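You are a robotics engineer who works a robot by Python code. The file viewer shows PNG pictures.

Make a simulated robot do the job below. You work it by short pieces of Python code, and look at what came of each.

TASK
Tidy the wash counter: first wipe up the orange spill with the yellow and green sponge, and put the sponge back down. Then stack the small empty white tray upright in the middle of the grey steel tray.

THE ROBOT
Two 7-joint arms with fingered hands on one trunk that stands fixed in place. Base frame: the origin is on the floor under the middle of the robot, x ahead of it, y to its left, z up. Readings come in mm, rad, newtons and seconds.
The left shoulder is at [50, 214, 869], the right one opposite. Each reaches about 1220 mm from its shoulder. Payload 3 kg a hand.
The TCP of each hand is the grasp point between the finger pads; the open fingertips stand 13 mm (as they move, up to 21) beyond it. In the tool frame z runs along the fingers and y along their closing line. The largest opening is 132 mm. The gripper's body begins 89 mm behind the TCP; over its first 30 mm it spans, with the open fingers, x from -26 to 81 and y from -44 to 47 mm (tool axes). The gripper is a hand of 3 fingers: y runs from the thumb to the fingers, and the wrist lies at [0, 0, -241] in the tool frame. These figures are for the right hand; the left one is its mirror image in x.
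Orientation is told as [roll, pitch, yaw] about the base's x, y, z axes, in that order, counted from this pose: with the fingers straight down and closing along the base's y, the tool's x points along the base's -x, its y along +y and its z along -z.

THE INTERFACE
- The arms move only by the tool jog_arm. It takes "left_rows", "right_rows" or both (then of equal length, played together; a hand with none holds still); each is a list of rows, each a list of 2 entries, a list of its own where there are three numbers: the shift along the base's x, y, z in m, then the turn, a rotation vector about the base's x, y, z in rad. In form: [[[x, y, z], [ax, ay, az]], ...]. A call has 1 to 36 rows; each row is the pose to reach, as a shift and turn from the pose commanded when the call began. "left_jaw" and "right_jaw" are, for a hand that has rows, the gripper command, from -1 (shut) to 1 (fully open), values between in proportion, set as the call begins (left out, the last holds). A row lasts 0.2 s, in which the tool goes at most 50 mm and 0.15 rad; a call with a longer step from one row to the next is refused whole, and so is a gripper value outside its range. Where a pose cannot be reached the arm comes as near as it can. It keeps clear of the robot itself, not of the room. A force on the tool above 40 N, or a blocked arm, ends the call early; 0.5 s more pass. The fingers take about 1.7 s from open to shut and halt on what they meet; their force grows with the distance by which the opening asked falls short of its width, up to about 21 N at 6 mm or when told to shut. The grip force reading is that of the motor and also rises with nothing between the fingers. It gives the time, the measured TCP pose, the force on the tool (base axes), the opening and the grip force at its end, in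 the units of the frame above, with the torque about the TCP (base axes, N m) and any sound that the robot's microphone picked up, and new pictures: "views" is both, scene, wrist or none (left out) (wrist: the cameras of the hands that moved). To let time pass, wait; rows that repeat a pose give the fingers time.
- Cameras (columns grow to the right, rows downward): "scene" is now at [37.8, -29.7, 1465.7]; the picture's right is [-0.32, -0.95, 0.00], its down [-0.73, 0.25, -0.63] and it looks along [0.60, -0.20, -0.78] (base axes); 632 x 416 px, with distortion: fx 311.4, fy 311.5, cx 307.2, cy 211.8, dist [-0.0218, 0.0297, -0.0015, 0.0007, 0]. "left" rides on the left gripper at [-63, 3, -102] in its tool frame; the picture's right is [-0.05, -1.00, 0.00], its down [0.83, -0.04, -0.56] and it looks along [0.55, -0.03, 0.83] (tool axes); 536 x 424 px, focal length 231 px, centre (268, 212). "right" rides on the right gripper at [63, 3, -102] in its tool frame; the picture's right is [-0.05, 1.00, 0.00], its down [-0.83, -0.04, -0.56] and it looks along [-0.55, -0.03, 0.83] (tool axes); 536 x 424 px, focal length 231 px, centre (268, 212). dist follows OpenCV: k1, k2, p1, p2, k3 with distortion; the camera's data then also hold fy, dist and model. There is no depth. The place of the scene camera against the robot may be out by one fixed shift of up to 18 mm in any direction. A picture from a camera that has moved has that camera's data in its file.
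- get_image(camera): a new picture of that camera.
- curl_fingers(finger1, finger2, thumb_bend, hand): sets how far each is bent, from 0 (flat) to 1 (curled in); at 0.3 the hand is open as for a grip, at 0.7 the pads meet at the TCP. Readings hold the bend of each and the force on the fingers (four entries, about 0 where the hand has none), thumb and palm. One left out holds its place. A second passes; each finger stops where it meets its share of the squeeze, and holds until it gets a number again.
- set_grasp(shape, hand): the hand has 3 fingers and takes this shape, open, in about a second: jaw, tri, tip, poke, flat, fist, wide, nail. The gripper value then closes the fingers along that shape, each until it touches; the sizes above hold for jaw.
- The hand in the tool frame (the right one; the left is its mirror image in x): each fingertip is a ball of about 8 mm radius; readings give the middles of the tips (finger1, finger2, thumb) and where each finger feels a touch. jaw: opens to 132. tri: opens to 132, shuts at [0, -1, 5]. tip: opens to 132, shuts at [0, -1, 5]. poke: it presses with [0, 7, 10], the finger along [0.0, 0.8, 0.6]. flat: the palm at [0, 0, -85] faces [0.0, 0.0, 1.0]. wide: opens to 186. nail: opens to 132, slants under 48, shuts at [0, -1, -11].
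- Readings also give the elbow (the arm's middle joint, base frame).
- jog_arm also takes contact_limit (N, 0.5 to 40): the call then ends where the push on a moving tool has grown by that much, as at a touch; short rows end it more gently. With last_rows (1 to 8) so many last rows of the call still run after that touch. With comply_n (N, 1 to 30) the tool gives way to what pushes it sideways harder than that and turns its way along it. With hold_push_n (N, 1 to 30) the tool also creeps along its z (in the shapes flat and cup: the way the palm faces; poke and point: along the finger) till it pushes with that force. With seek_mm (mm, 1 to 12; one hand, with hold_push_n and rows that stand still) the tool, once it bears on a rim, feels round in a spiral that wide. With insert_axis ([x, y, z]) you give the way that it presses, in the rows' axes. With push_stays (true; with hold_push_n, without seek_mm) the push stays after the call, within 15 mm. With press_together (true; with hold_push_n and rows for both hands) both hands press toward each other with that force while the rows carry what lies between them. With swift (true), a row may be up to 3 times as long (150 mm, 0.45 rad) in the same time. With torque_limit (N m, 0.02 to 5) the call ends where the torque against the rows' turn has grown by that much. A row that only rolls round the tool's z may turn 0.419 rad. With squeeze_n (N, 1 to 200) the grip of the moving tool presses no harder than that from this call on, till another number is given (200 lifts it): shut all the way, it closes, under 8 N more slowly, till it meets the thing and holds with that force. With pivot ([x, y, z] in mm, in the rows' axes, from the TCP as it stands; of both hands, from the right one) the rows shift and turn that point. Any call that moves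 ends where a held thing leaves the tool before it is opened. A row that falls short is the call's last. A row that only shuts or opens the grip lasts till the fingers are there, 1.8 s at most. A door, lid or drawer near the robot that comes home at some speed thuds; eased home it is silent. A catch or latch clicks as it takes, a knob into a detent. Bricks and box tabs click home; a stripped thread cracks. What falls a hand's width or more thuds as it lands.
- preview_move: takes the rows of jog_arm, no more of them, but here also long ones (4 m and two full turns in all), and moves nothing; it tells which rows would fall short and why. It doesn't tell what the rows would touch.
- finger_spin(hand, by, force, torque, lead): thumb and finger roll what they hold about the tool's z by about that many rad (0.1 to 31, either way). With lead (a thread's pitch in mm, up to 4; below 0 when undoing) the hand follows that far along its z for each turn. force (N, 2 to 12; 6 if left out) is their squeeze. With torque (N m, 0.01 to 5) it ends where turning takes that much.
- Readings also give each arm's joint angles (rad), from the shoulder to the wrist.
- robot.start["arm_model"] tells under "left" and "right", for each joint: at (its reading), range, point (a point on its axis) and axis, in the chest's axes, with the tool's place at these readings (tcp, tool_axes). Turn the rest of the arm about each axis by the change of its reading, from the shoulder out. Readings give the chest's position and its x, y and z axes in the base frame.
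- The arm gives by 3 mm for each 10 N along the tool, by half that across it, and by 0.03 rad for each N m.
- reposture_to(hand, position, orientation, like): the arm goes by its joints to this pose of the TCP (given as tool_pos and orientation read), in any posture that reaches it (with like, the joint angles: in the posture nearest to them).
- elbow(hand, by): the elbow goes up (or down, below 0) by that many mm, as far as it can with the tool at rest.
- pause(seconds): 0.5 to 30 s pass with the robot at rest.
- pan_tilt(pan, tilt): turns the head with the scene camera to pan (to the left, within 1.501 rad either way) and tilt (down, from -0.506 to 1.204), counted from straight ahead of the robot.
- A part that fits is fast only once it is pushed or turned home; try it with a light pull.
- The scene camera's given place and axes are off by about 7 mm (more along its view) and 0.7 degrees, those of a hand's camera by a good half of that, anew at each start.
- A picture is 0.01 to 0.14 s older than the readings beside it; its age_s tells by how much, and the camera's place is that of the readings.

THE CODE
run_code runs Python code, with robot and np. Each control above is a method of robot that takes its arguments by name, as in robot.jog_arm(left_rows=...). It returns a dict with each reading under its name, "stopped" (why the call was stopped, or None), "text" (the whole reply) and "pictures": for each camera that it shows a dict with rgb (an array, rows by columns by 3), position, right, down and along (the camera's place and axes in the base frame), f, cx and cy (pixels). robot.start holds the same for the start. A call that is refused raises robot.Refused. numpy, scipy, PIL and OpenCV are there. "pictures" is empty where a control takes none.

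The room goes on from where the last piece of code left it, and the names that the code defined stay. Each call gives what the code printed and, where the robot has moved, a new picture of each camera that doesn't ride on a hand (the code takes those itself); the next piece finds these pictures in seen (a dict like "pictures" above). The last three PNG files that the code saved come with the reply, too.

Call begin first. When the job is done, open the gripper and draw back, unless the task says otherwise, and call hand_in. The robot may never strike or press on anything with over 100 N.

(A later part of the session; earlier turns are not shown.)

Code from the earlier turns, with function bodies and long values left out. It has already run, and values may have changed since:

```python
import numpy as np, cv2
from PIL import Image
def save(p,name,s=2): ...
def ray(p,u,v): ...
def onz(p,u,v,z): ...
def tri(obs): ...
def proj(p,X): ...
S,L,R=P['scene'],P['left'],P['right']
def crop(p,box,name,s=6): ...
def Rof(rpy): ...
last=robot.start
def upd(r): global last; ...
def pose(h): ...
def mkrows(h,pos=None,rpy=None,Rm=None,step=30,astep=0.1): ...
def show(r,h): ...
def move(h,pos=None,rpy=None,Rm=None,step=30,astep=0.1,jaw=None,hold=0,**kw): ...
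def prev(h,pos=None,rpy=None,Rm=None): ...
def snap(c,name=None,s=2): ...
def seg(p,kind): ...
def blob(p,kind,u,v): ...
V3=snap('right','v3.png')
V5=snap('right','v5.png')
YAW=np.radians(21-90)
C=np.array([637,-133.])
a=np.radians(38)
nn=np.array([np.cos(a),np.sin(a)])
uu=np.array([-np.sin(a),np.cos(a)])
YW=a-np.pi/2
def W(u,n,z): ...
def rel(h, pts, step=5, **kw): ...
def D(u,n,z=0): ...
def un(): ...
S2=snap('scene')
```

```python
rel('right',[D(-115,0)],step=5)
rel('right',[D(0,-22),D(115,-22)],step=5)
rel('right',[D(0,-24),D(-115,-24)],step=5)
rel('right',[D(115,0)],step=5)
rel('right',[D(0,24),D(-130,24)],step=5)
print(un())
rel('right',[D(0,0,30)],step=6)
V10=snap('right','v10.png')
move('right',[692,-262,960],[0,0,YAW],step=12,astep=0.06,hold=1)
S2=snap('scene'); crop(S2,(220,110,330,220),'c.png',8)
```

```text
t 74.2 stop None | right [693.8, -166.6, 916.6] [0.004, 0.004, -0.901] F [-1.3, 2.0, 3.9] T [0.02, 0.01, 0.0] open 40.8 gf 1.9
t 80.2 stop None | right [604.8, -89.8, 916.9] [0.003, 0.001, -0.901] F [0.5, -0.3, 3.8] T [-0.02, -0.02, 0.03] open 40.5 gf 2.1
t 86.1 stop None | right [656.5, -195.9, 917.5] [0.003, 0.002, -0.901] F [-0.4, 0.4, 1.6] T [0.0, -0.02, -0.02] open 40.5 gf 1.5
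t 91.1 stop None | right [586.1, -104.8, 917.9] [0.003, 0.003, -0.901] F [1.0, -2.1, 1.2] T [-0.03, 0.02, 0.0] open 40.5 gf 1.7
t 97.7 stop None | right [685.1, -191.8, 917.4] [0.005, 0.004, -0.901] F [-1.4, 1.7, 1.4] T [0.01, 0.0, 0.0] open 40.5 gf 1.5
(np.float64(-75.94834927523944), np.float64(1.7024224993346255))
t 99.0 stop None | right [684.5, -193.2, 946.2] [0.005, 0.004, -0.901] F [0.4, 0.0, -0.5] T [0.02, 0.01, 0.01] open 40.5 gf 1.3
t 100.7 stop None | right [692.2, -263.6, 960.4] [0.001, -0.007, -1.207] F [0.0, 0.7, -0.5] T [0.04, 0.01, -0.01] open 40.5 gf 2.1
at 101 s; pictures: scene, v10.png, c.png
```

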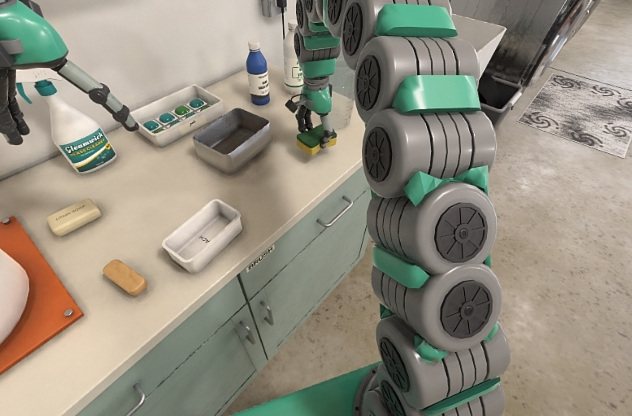

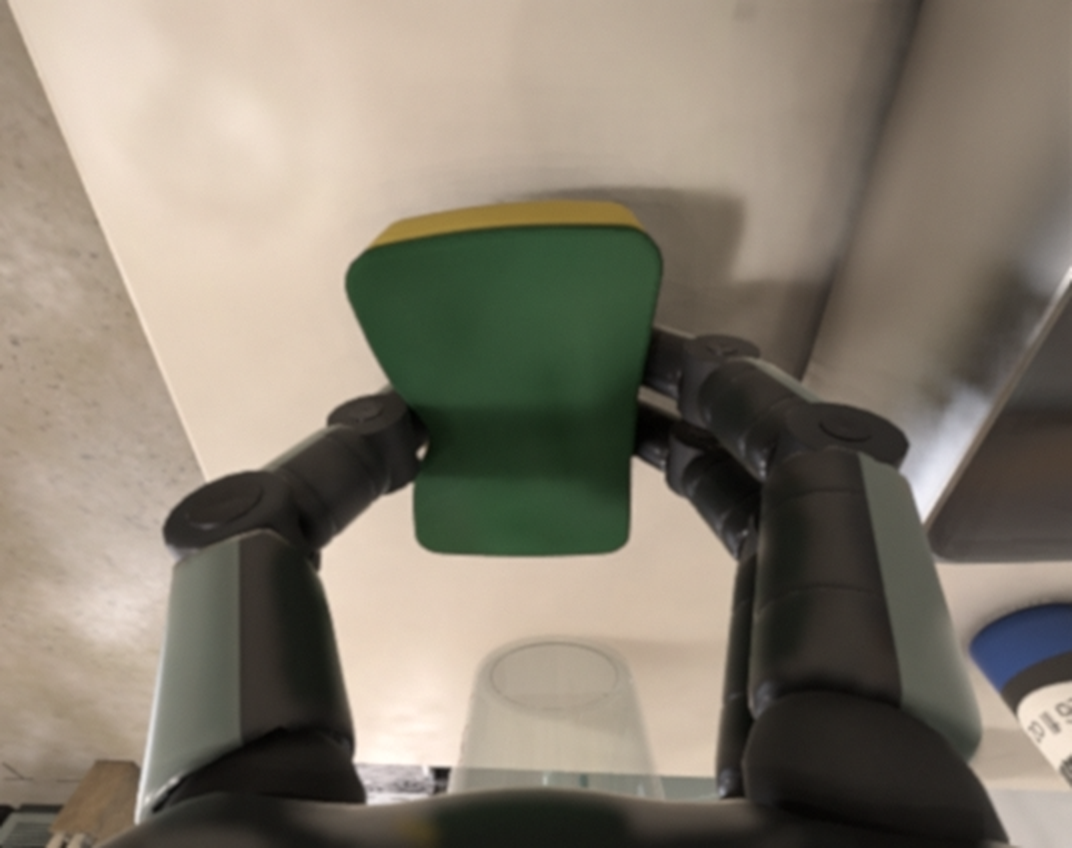

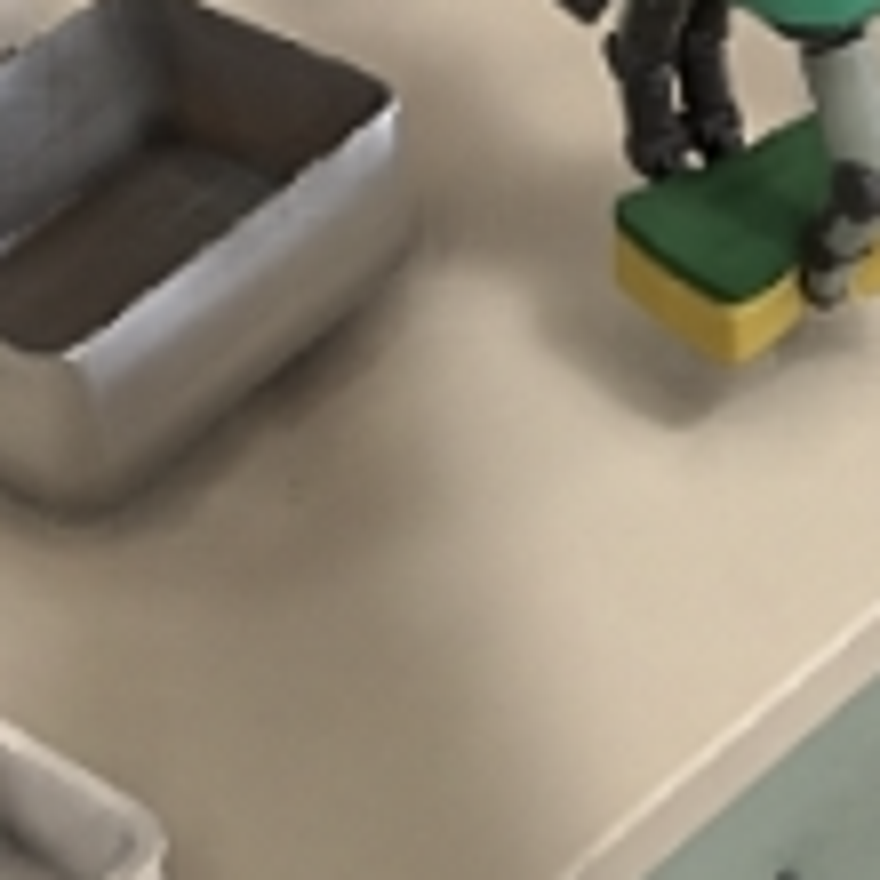

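```python
q=onz(V10,743/2,10/2,900)[:2]-C; print('dot',q@uu,q@nn)
move('right',W(-40,0,945),[0,0,YW],step=15,hold=0)
prev('right',W(-40,0,945),[0,0,a])
move('right',W(-40,0,945),[0,0,a],step=15,astep=0.12,hold=1)
V11=snap('right','v11.png')
move('right',W(-40,22,925),[0,0,a],step=5,hold=1)
move('right',W(-40,22,917),[0,0,a],step=2,hold=2)
```

```text
dot 4.193065082786817 52.981136455157795
t 102.6 stop None | right [661.9, -162.5, 946.6] [-0.004, 0.001, -0.906] F [-0.1, 0.2, 0.4] T [0.03, -0.01, -0.01] open 40.5 gf 1.5
every row is in reach
right fingertips at the last pose, as now bent (base frame): [[635.0, -151.0, 938.0], [655.0, -137.0, 937.0], [682.0, -191.0, 938.0]]
t 105.7 stop None | right [662.5, -165.3, 943.2] [0.0, 0.001, 0.66] F [-0.5, 0.1, 0.0] T [-0.02, 0.0, 0.0] open 40.5 gf 1.5
t 107.2 stop None | right [678.2, -148.9, 926.2] [0.002, 0.001, 0.67] F [-0.2, 0.1, -0.1] T [-0.01, -0.01, -0.04] open 40.5 gf 1.1
t 108.7 stop None | right [678.0, -152.2, 917.8] [-0.001, 0.0, 0.66] F [0.2, 1.2, 3.4] T [0.02, 0.02, -0.01] open 40.4 gf 1.4
at 109 s; pictures: scene, v11.png
```

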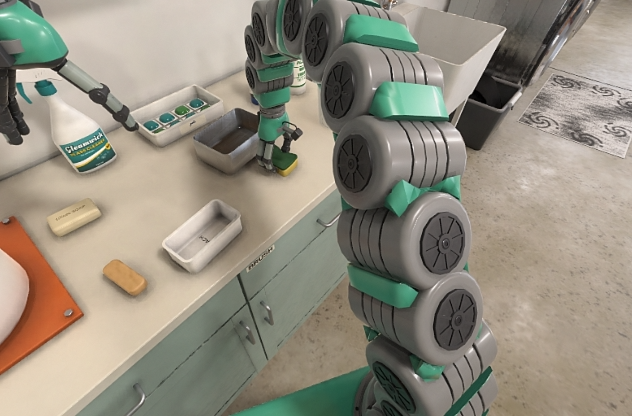

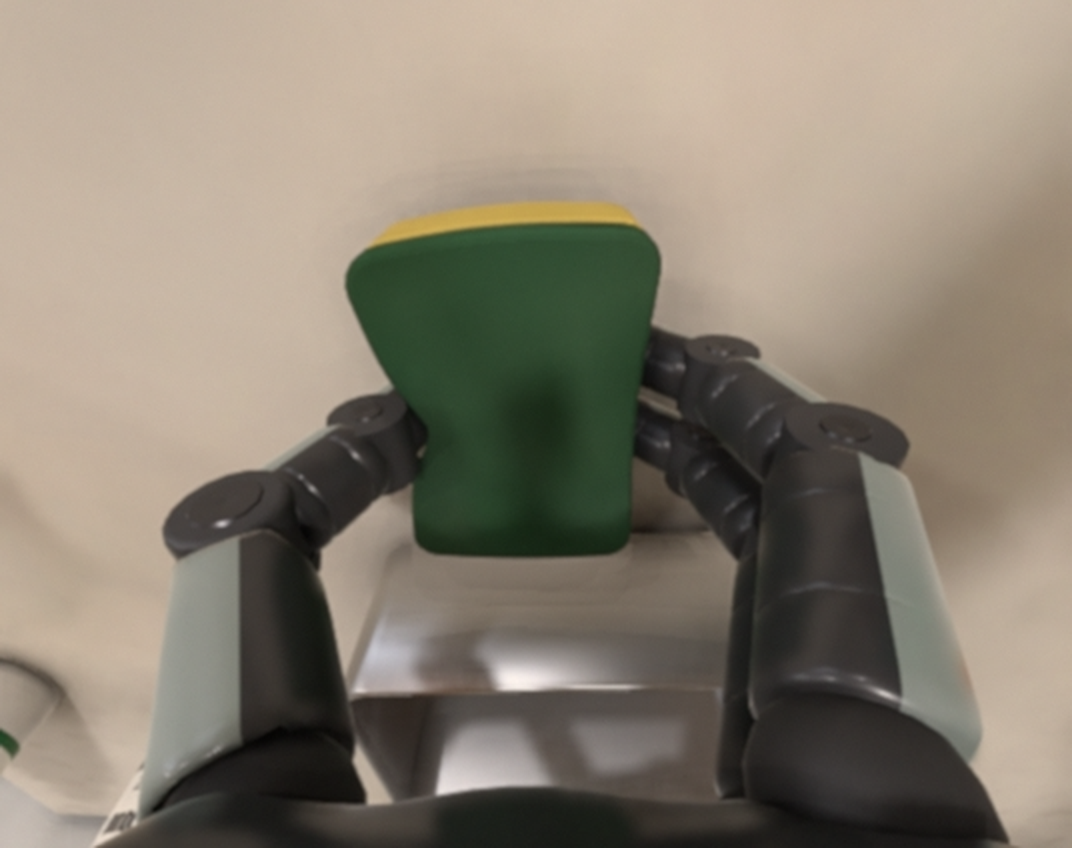

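```python
print(un())
rel('right',[D(0,8),D(85,8)],step=4);print(un())
rel('right',[D(-90,0)],step=4);print(un())
rel('right',[D(0,-40),D(90,-40)],step=5);print(un())
rel('right',[D(-110,0)],step=5);print(un())
rel('right',[D(0,0,35)],step=6)
move('right',W(-75,0,955),[0,0,YW],step=15,astep=0.12,hold=1)
V10=snap('right','v10.png')
move('right',[692,-262,950],[0,0,YAW],step=12,astep=0.06,hold=1)
S2=snap('scene'); crop(S2,(220,110,330,220),'c.png',8)
```

```text
(np.float64(-40.37192695760104), np.float64(20.487740571622968))
t 114.0 stop None | right [631.7, -81.2, 918.7] [-0.003, -0.001, 0.658] F [0.3, -1.8, 2.2] T [-0.03, -0.03, -0.02] open 39.0 gf 1.2
(np.float64(44.081962856054155), np.float64(27.714807427753506))
t 119.1 stop None | right [687.6, -151.4, 917.2] [0.002, 0.003, 0.659] F [-1.3, 1.2, 3.3] T [0.05, 0.05, -0.02] open 39.8 gf 1.1
(np.float64(-45.65186851784201), np.float64(28.545172986508028))
t 124.8 stop None | right [601.0, -104.3, 916.5] [-0.005, 0.001, 0.658] F [0.9, -1.7, 2.7] T [-0.03, -0.03, -0.02] open 40.4 gf 2.6
(np.float64(44.77972174023662), np.float64(-10.698902787995593))
t 129.7 stop None | right [669.3, -191.1, 916.9] [0.001, 0.003, 0.66] F [-1.6, 2.4, 3.5] T [0.03, 0.05, 0.03] open 40.3 gf 1.6
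(np.float64(-65.66929043756927), np.float64(-10.317184374923663))
t 131.3 stop None | right [668.8, -193.5, 951.8] [-0.003, -0.001, 0.66] F [0.2, -0.1, 0.3] T [-0.02, -0.03, 0.02] open 41.0 gf 2.1
t 134.7 stop None | right [682.7, -191.0, 953.2] [0.0, 0.0, -0.909] F [0.0, 0.3, -0.2] T [0.03, -0.03, 0.02] open 41.0 gf 2.5
t 136.3 stop None | right [691.7, -261.1, 951.8] [0.0, 0.003, -1.201] F [0.5, 0.1, -0.1] T [-0.02, 0.02, -0.01] open 41.0 gf 2.8
at 136 s; pictures: scene, v10.png, c.png
```

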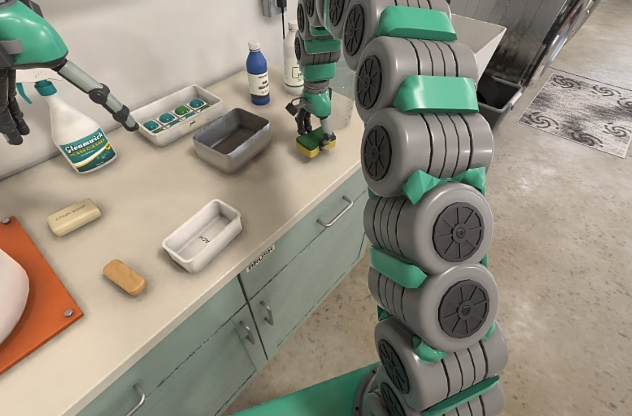

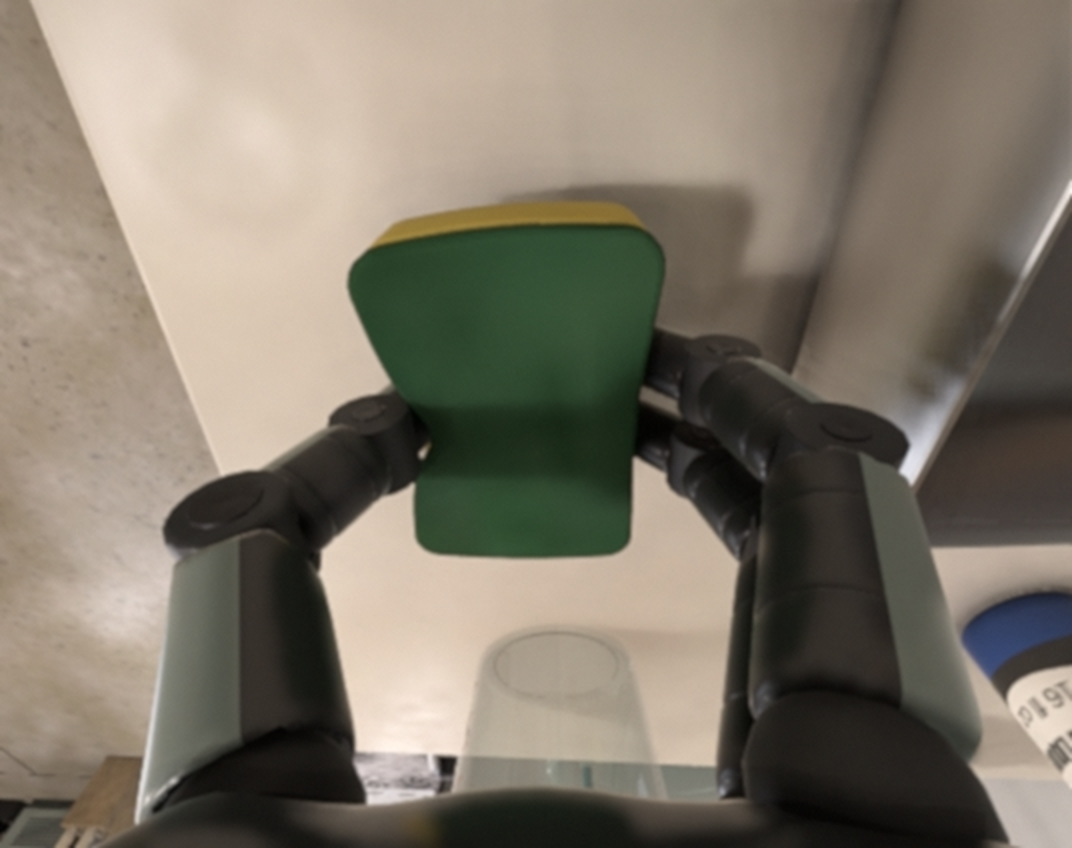

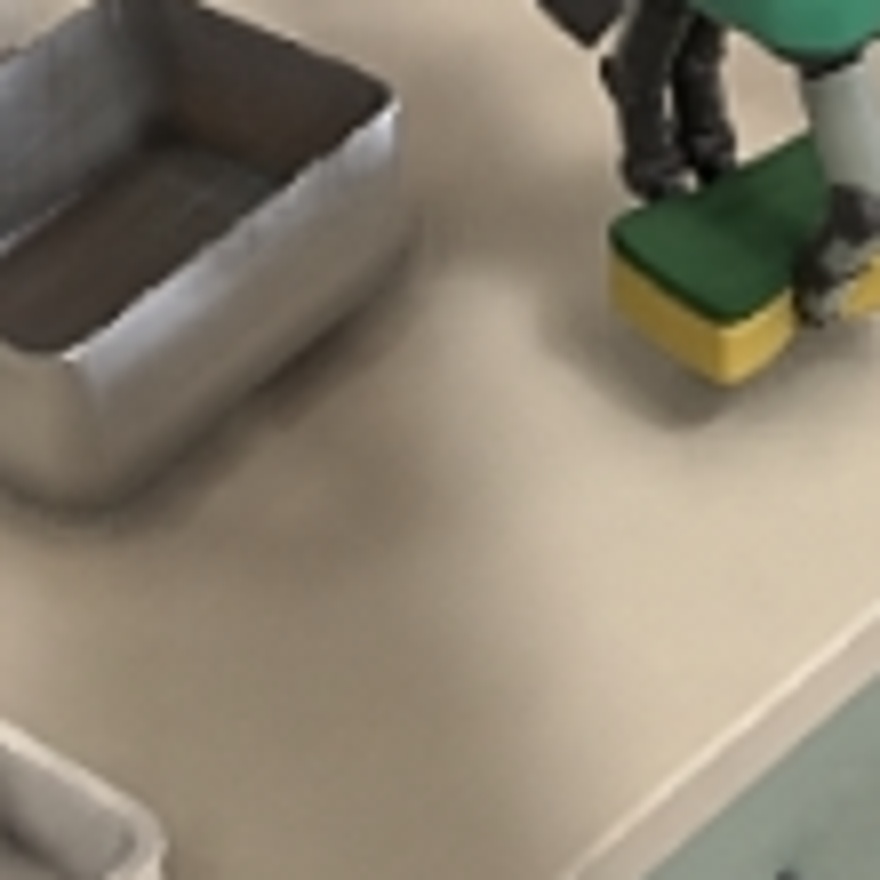

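```python
move('right',[693,-262,928],[0,0,YAW],step=6,hold=1)
move('right',[693,-262,921],[0,0,YAW],step=2,hold=2)
r=upd(robot.jog_arm(right_rows=[[[0,0,0],[0,0,0]]]*6,right_jaw=0.45));show(r,'right')
move('right',[693,-262,1000],[0,0,YAW],step=12)
V12=snap('right','v12.png')
move('right',[620,-130,1070],[0,0,-0.9],step=25,jaw=1,hold=1)
V13=snap('right','v13.png')
c=blob(V12,'green',268,150)[1]
Wd=np.array([onz(V12,a_,b_,930)[:2] for a_,b_ in c],np.float32); print(cv2.minAreaRect(Wd))
```

```text
t 137.5 stop None | right [692.8, -261.8, 927.2] [0.004, -0.003, -1.207] F [0.4, 0.0, -0.4] T [0.02, 0.03, -0.01] open 41.0 gf 2.2
t 138.7 stop None | right [692.7, -262.8, 920.1] [-0.003, 0.003, -1.208] F [0.0, -0.3, 0.0] T [0.01, 0.0, -0.02] open 41.0 gf 2.8
t 140.9 stop None | right [692.7, -262.7, 920.2] [-0.003, 0.003, -1.208] F [0.4, 0.9, 0.4] T [0.02, -0.01, -0.01] open 96.2 gf 0.1
t 142.7 stop None | right [694.5, -261.2, 1002.1] [0.001, 0.003, -1.198] F [-0.7, 0.3, -0.5] T [-0.01, 0.05, 0.0] open 96.3 gf 0.1
t 144.5 stop None | right [619.6, -131.2, 1068.9] [-0.002, -0.008, -0.904] F [0.7, 0.6, -0.4] T [-0.06, -0.01, -0.01] open 131.8 gf 0.0
((687.9278564453125, -250.41909790039062), (60.9250602722168, 62.71584701538086), 19.928821563720703)
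at 145 s; pictures: scene, v12.png, v13.png
```

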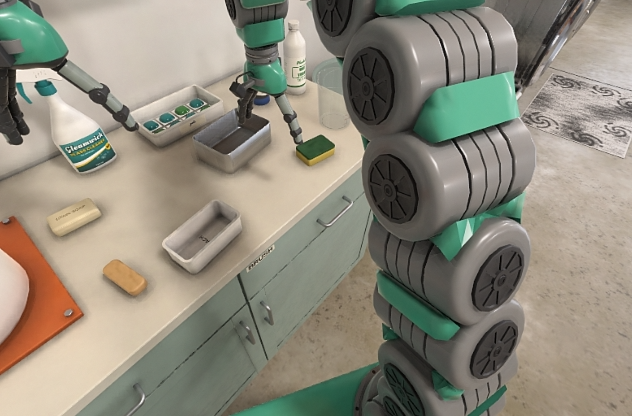

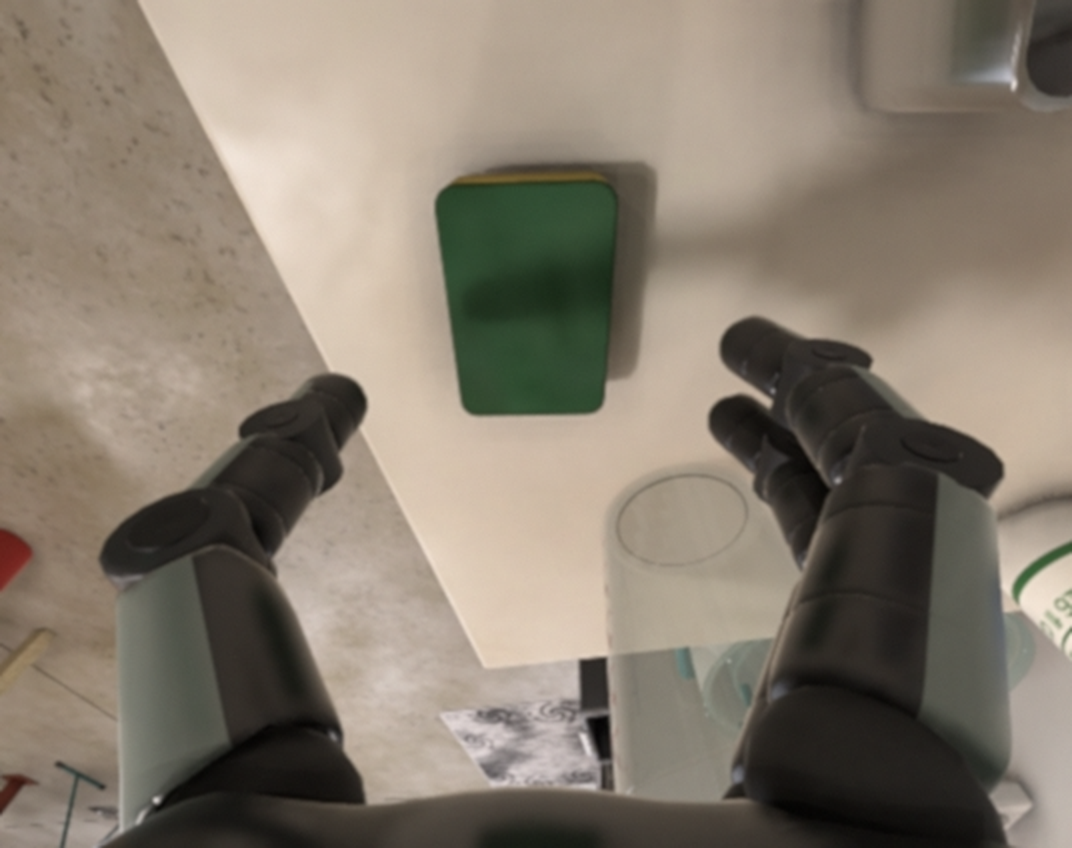

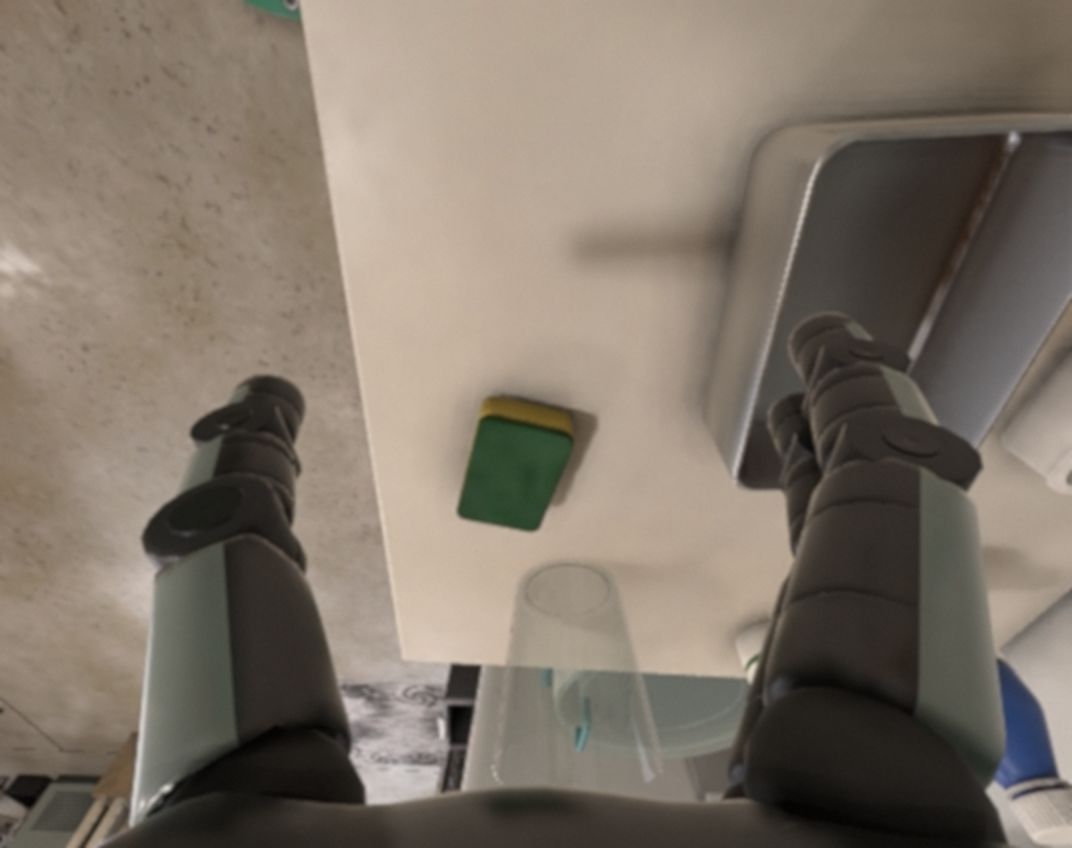

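```python
r=upd(robot.pan_tilt(pan=0.6,tilt=0.7)); save(r['pictures']['scene'],'sl.png')
r=upd(robot.pan_tilt(pan=0.0,tilt=0.888)); S3=r['pictures']['scene']; save(S3,'sc.png')
L2=snap('left','l2.png')
for z in (1060,1040,1020,1000):
    print(z); prev('right',[781,-52,z],[0,0,YW])
prev('right',[478,62,1050],[0,0,YW])
prev('right',[478,62,940],[0,0,YW])
```

```text
1060
right hand would fall short: row 4 (row 4: joint 6 at its end (1 is at the shoulder); short by 34.0 mm and 0.0 rad; no clear posture reaches the last pose from here; it does with the tool turned by [0.262, -0.035, 0.0] rad about the base axes)
right fingertips at the last pose, as now bent (base frame): [[832.0, 4.0, 1053.0], [847.0, -15.0, 1053.0], [722.0, -98.0, 1055.0]]
1040
right hand would fall short: row 4 (row 4: joint 6 at its end (1 is at the shoulder); short by 22.0 mm and 0.0 rad; no clear posture reaches the last pose from here; it does with the tool turned by [0.262, -0.035, 0.0] rad about the base axes)
right fingertips at the last pose, as now bent (base frame): [[832.0, 4.0, 1033.0], [847.0, -15.0, 1033.0], [722.0, -98.0, 1035.0]]
1020
right hand would fall short: row 4 (row 4: joint 6 at its end (1 is at the shoulder); short by 9.0 mm and 0.0 rad; no clear posture reaches the last pose from here; it does with the tool turned by [0.262, -0.035, 0.0] rad about the base axes)
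right fingertips at the last pose, as now bent (base frame): [[832.0, 4.0, 1013.0], [847.0, -15.0, 1013.0], [722.0, -98.0, 1015.0]]
1000
every row is in reach
right fingertips at the last pose, as now bent (base frame): [[832.0, 4.0, 993.0], [847.0, -15.0, 993.0], [722.0, -98.0, 995.0]]
right hand would fall short: row 5 (row 5: the arm would meet the other arm; short by 11.0 mm and 0.0 rad; no clear posture reaches the last pose from here; it does with the tool turned by [0.035, 0.262, 0.0] rad about the base axes)
right fingertips at the last pose, as now bent (base frame): [[529.0, 118.0, 1043.0], [544.0, 99.0, 1043.0], [419.0, 16.0, 1045.0]]
right hand would fall short: row 6 (row 6: the arm would meet the other arm; short by 34.0 mm and 0.0 rad; no clear posture reaches the last pose from here; it does with the tool turned by [0.035, 0.262, 0.0] rad about the base axes)
right fingertips at the last pose, as now bent (base frame): [[529.0, 118.0, 933.0], [544.0, 99.0, 933.0], [419.0, 16.0, 935.0]]
at 148 s; pictures: scene, sl.png, sc.png, l2.png
```

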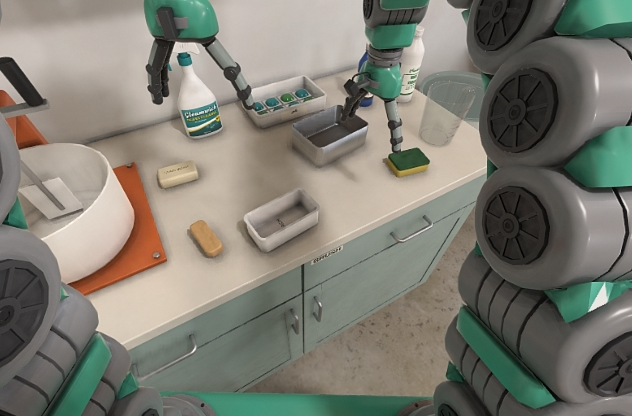

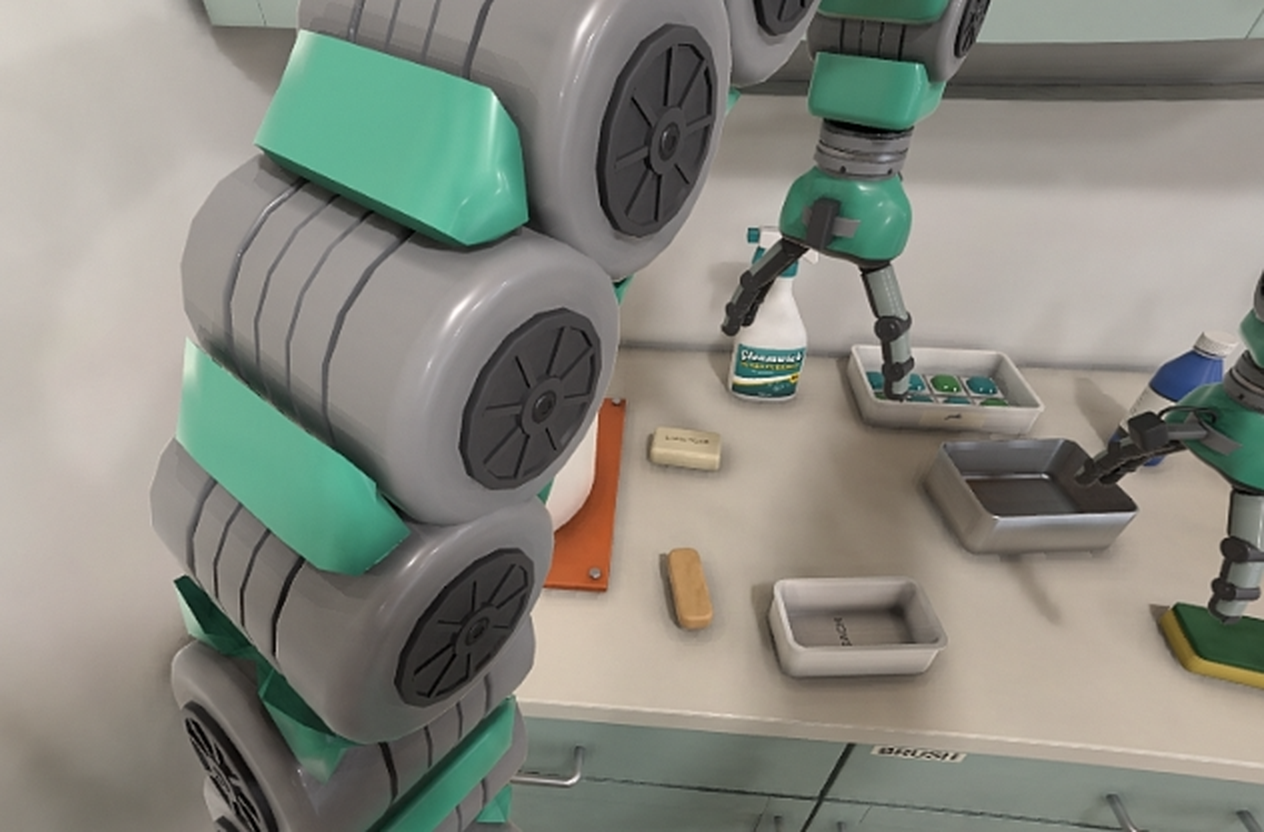

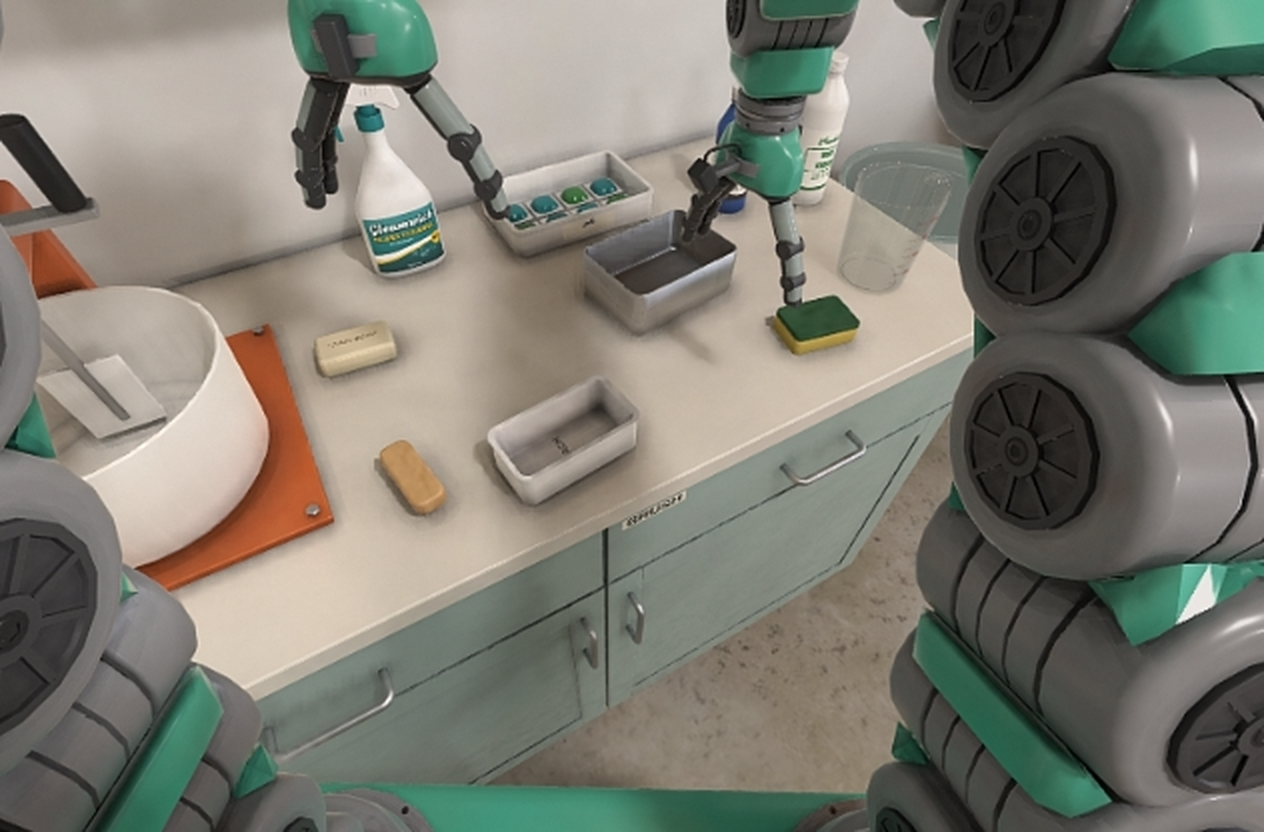

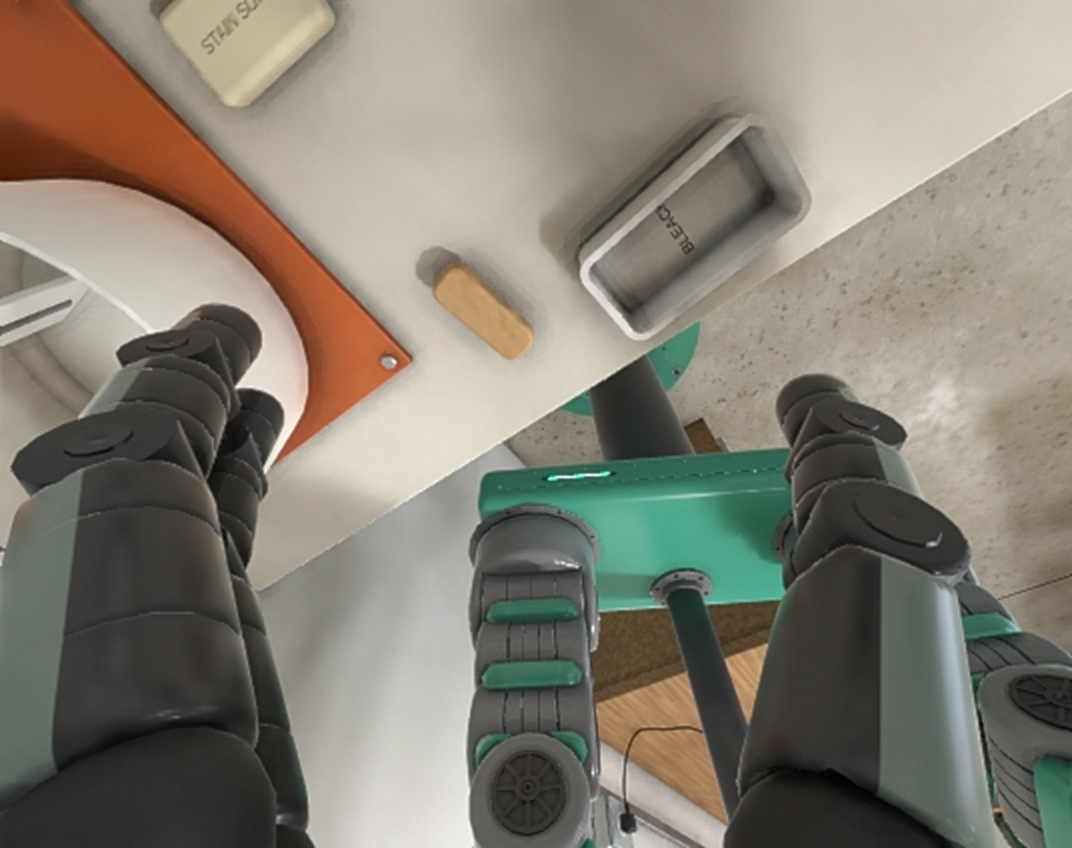

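```python
r=upd(robot.pan_tilt(pan=0.15,tilt=0.25)); S4=r['pictures']['scene']; save(S4,'s4.png')
print({k:v for k,v in S4.items() if k!='rgb'})
r=upd(robot.pan_tilt(pan=0.0,tilt=0.888))
im=np.hstack([L['rgb'][40:185,270:420],L2['rgb'][40:185,270:420]]);Image.fromarray(im).resize((1500,725),Image.BICUBIC).save('cmp.png')
```

```text
{'position': array([  67.4,   17.7, 1535.6]), 'right': array([ 0.1494, -0.9888,  0.    ]), 'down': array([-0.2438, -0.0368, -0.9691]), 'along': array([ 0.9582,  0.1448, -0.2466]), 'f': 311.4, 'cx': 307.2, 'cy': 211.8, 'fy': 311.5, 'dist': array([-0.0218,  0.0297, -0.0015,  0.0007,  0.    ]), 'model': 'radial', 'age_s': 0.04}
at 150 s; pictures: scene, s4.png, cmp.png
```

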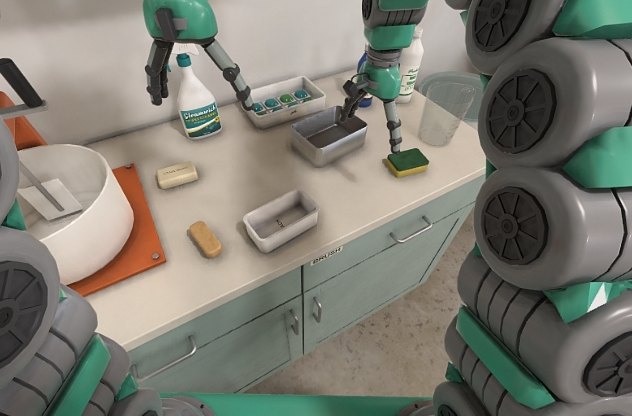

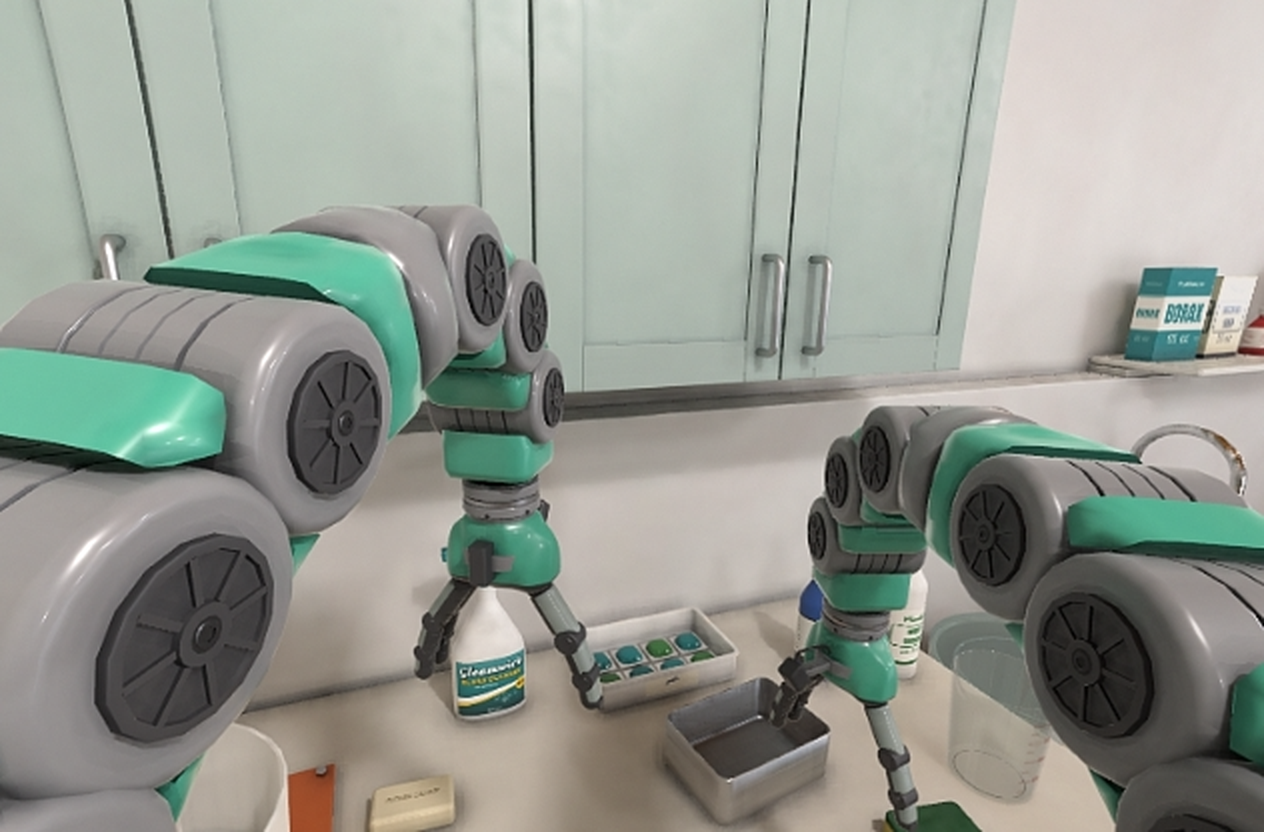

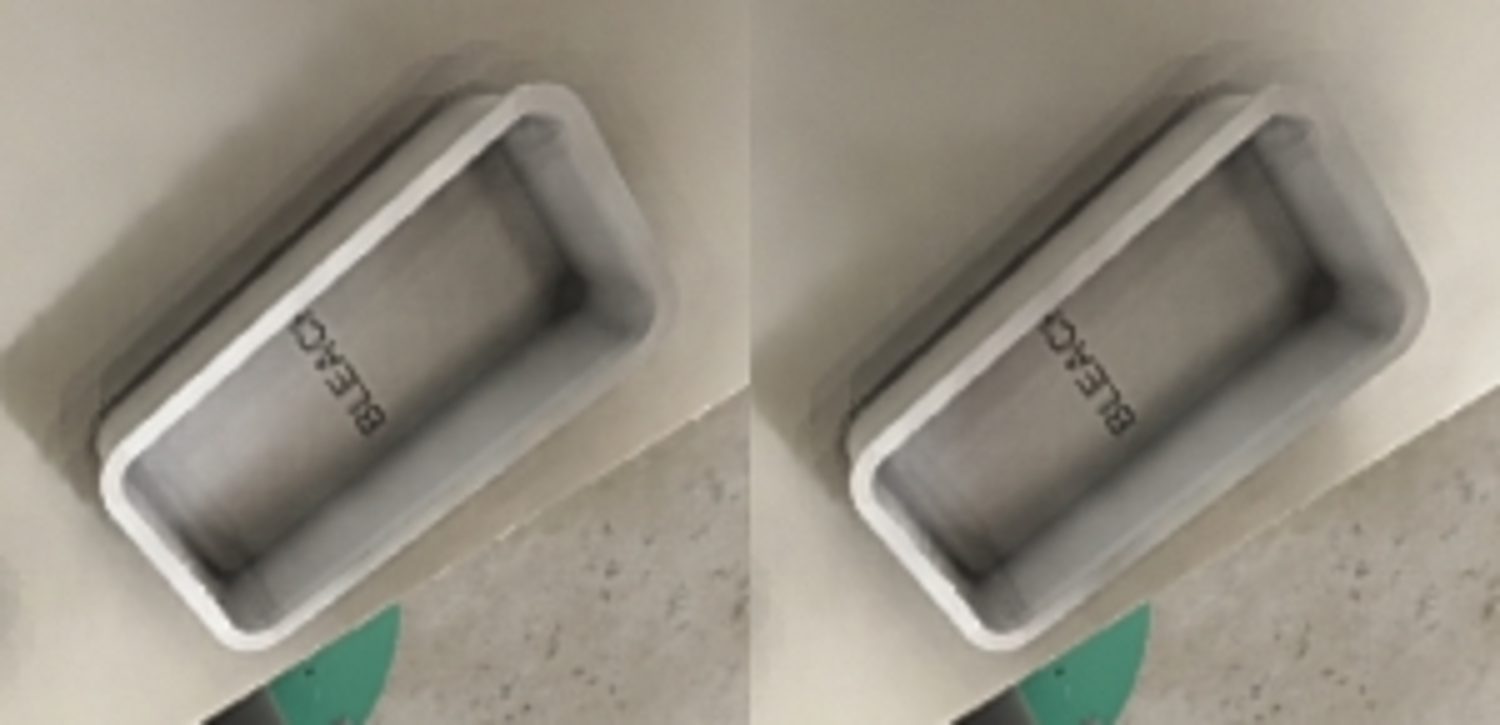

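```python
w1=onz(S4,250/2,710/2,900);w2=onz(S4,800/2,597/2,900);print(w1.round(),w2.round())
t=(w2-w1)[:2];t/=np.linalg.norm(t);wn=np.array([-t[1],t[0]]);print(wn,wn@w1[:2])
e1=onz(S3,260/2,695/2,900);print('front edge',wn@e1[:2],'steel',wn@[781,-52],'left hand',wn@[505,171])
for dep in (0,200,250,300,350):
    out=[]
    for u,v in [(565,393),(960,368),(770,355)]:
        o,d=ray(S4,u/2,v/2); s=(wn@w1[:2]-dep-wn@o[:2])/(wn@d[:2]); out.append((o+s*d).round())
    print(dep,out)
for z in (1100,1150,1200,1250,1300): print('crank top',onz(S3,12/2,122/2,z).round(),onz(S3,70/2,205/2,z-80).round())
print('bowl',onz(S3,225/2,335/2,1030).round(),onz(S3,100/2,290/2,1030).round())
```

```text
[760. 667. 900.] [1216. -180.  900.]
[0.88055509 0.47394381] 985.0068092640254
front edge 319.611426478927 steel 663.0684479325623 left hand 525.7247118226237
0 [array([ 992.,  235., 1344.]), array([1375., -477., 1338.]), array([1166.,  -88., 1385.])]
200 [array([ 791.,  188., 1385.]), array([1090., -369., 1381.]), array([ 926.,  -65., 1418.])]
250 [array([ 740.,  176., 1396.]), array([1019., -342., 1392.]), array([ 867.,  -59., 1426.])]
300 [array([ 690.,  164., 1406.]), array([ 948., -315., 1403.]), array([ 807.,  -53., 1434.])]
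350 [array([ 639.,  152., 1417.]), array([ 876., -288., 1414.]), array([ 747.,  -48., 1443.])]
crank top [ 807.  733. 1100.] [ 761.  698. 1020.]
crank top [ 703.  633. 1150.] [ 680.  620. 1070.]
crank top [ 598.  532. 1200.] [ 600.  541. 1120.]
crank top [ 493.  432. 1250.] [ 519.  463. 1170.]
crank top [ 389.  332. 1300.] [ 439.  385. 1220.]
bowl [ 511.  399. 1030.] [ 581.  562. 1030.]
at 150 s; pictures: none, as the robot has not moved
```

```python
for z in (945,950,955): print([onz(L2,u/2,v/2,z)[:2].round().tolist() for u,v in [(581,265),(752,113),(810,205),(640,340)]])
prev('left',[330,300,1230],[0,0,0.3])
r=robot.preview_move(left_rows=mkrows('left',[330,300,1230],[0,0,0.3],None,50,0.15))
if 'every row is in reach' in r['text']:
    move('left',[330,300,1230],[0,0,0.3],step=20,hold=1)
    print(last['left_joint angles'],last['left_elbow'])
prev('right',[478,62,1050],[0,0,YW])
prev('right',[478,62,940],[0,0,YW])
prev('right',[450,90,1080],[0,0,YW])
```

```text
[[469.0, 140.0], [555.0, 23.0], [495.0, -27.0], [401.0, 93.0]]
[[470.0, 140.0], [555.0, 25.0], [496.0, -25.0], [404.0, 94.0]]
[[472.0, 140.0], [556.0, 27.0], [497.0, -22.0], [406.0, 95.0]]
every row is in reach
left fingertips at the last pose, as now bent (base frame): [[319.0, 375.0, 1225.0], [296.0, 368.0, 1225.0], [352.0, 229.0, 1226.0]]
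t 152.9 stop None | left [330.3, 301.9, 1232.7] [-0.003, -0.003, 0.299] F [0.0, 0.3, -0.6] T [0.0, -0.04, 0.01] open 131.9 gf 0.0
[0.262, -0.073, 0.023, 0.368, -0.044, 0.628, 1.604] [87.3, 238.6, 1514.1]
every row is in reach
right fingertips at the last pose, as now bent (base frame): [[529.0, 118.0, 1043.0], [544.0, 99.0, 1043.0], [419.0, 16.0, 1045.0]]
every row is in reach
right fingertips at the last pose, as now bent (base frame): [[529.0, 118.0, 933.0], [544.0, 99.0, 933.0], [419.0, 16.0, 935.0]]
every row is in reach
right fingertips at the last pose, as now bent (base frame): [[501.0, 146.0, 1073.0], [516.0, 127.0, 1073.0], [391.0, 44.0, 1075.0]]
at 153 s; pictures: scene
```

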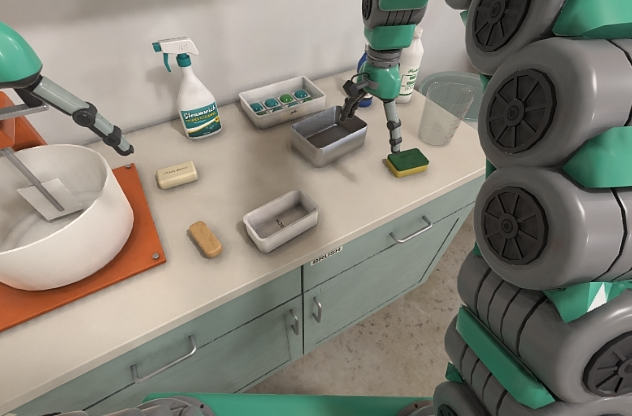

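```python
prev('right',[735,-20,1030],[0,0,YW])
move('right',[700,-60,1035],[0,0,YW],step=20)
move('right',[735,-20,1025],[0,0,YW],step=20,hold=1)
T1=snap('right','t1.png')
move('right',[600,20,1060],[0,0,YW],step=25)
move('right',[481,58,1080],[0,0,-0.94],step=25,hold=1)
T2=snap('right','t2.png')
move('right',[481,58,1000],[0,0,-0.94],step=20,hold=1)
T3=snap('right','t3.png')
```

```text
every row is in reach
right fingertips at the last pose, as now bent (base frame): [[786.0, 36.0, 1023.0], [801.0, 17.0, 1023.0], [676.0, -66.0, 1025.0]]
t 154.5 stop None | right [698.8, -57.4, 1034.9] [-0.002, 0.002, -0.904] F [-0.3, -0.1, 0.3] T [-0.04, 0.03, -0.04] open 131.8 gf 0.1
t 155.6 stop None | right [734.4, -23.1, 1023.0] [-0.002, 0.002, -0.904] F [0.6, 0.3, 0.3] T [0.01, 0.03, -0.01] open 131.8 gf 0.1
t 157.3 stop None | right [601.8, 21.0, 1062.0] [0.009, -0.004, -0.907] F [-0.1, 0.0, 0.4] T [-0.01, 0.0, 0.01] open 131.8 gf 0.1
t 158.8 stop None | right [481.6, 58.4, 1078.7] [-0.001, 0.003, -0.941] F [-0.2, -0.4, -0.5] T [-0.01, 0.0, -0.02] open 131.8 gf 0.0
t 160.1 stop None | right [481.1, 57.7, 1001.3] [0.001, 0.001, -0.941] F [0.7, -0.4, -1.0] T [0.02, -0.02, -0.01] open 131.8 gf 0.0
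at 160 s; pictures: scene, t1.png, t2.png, t3.png
```

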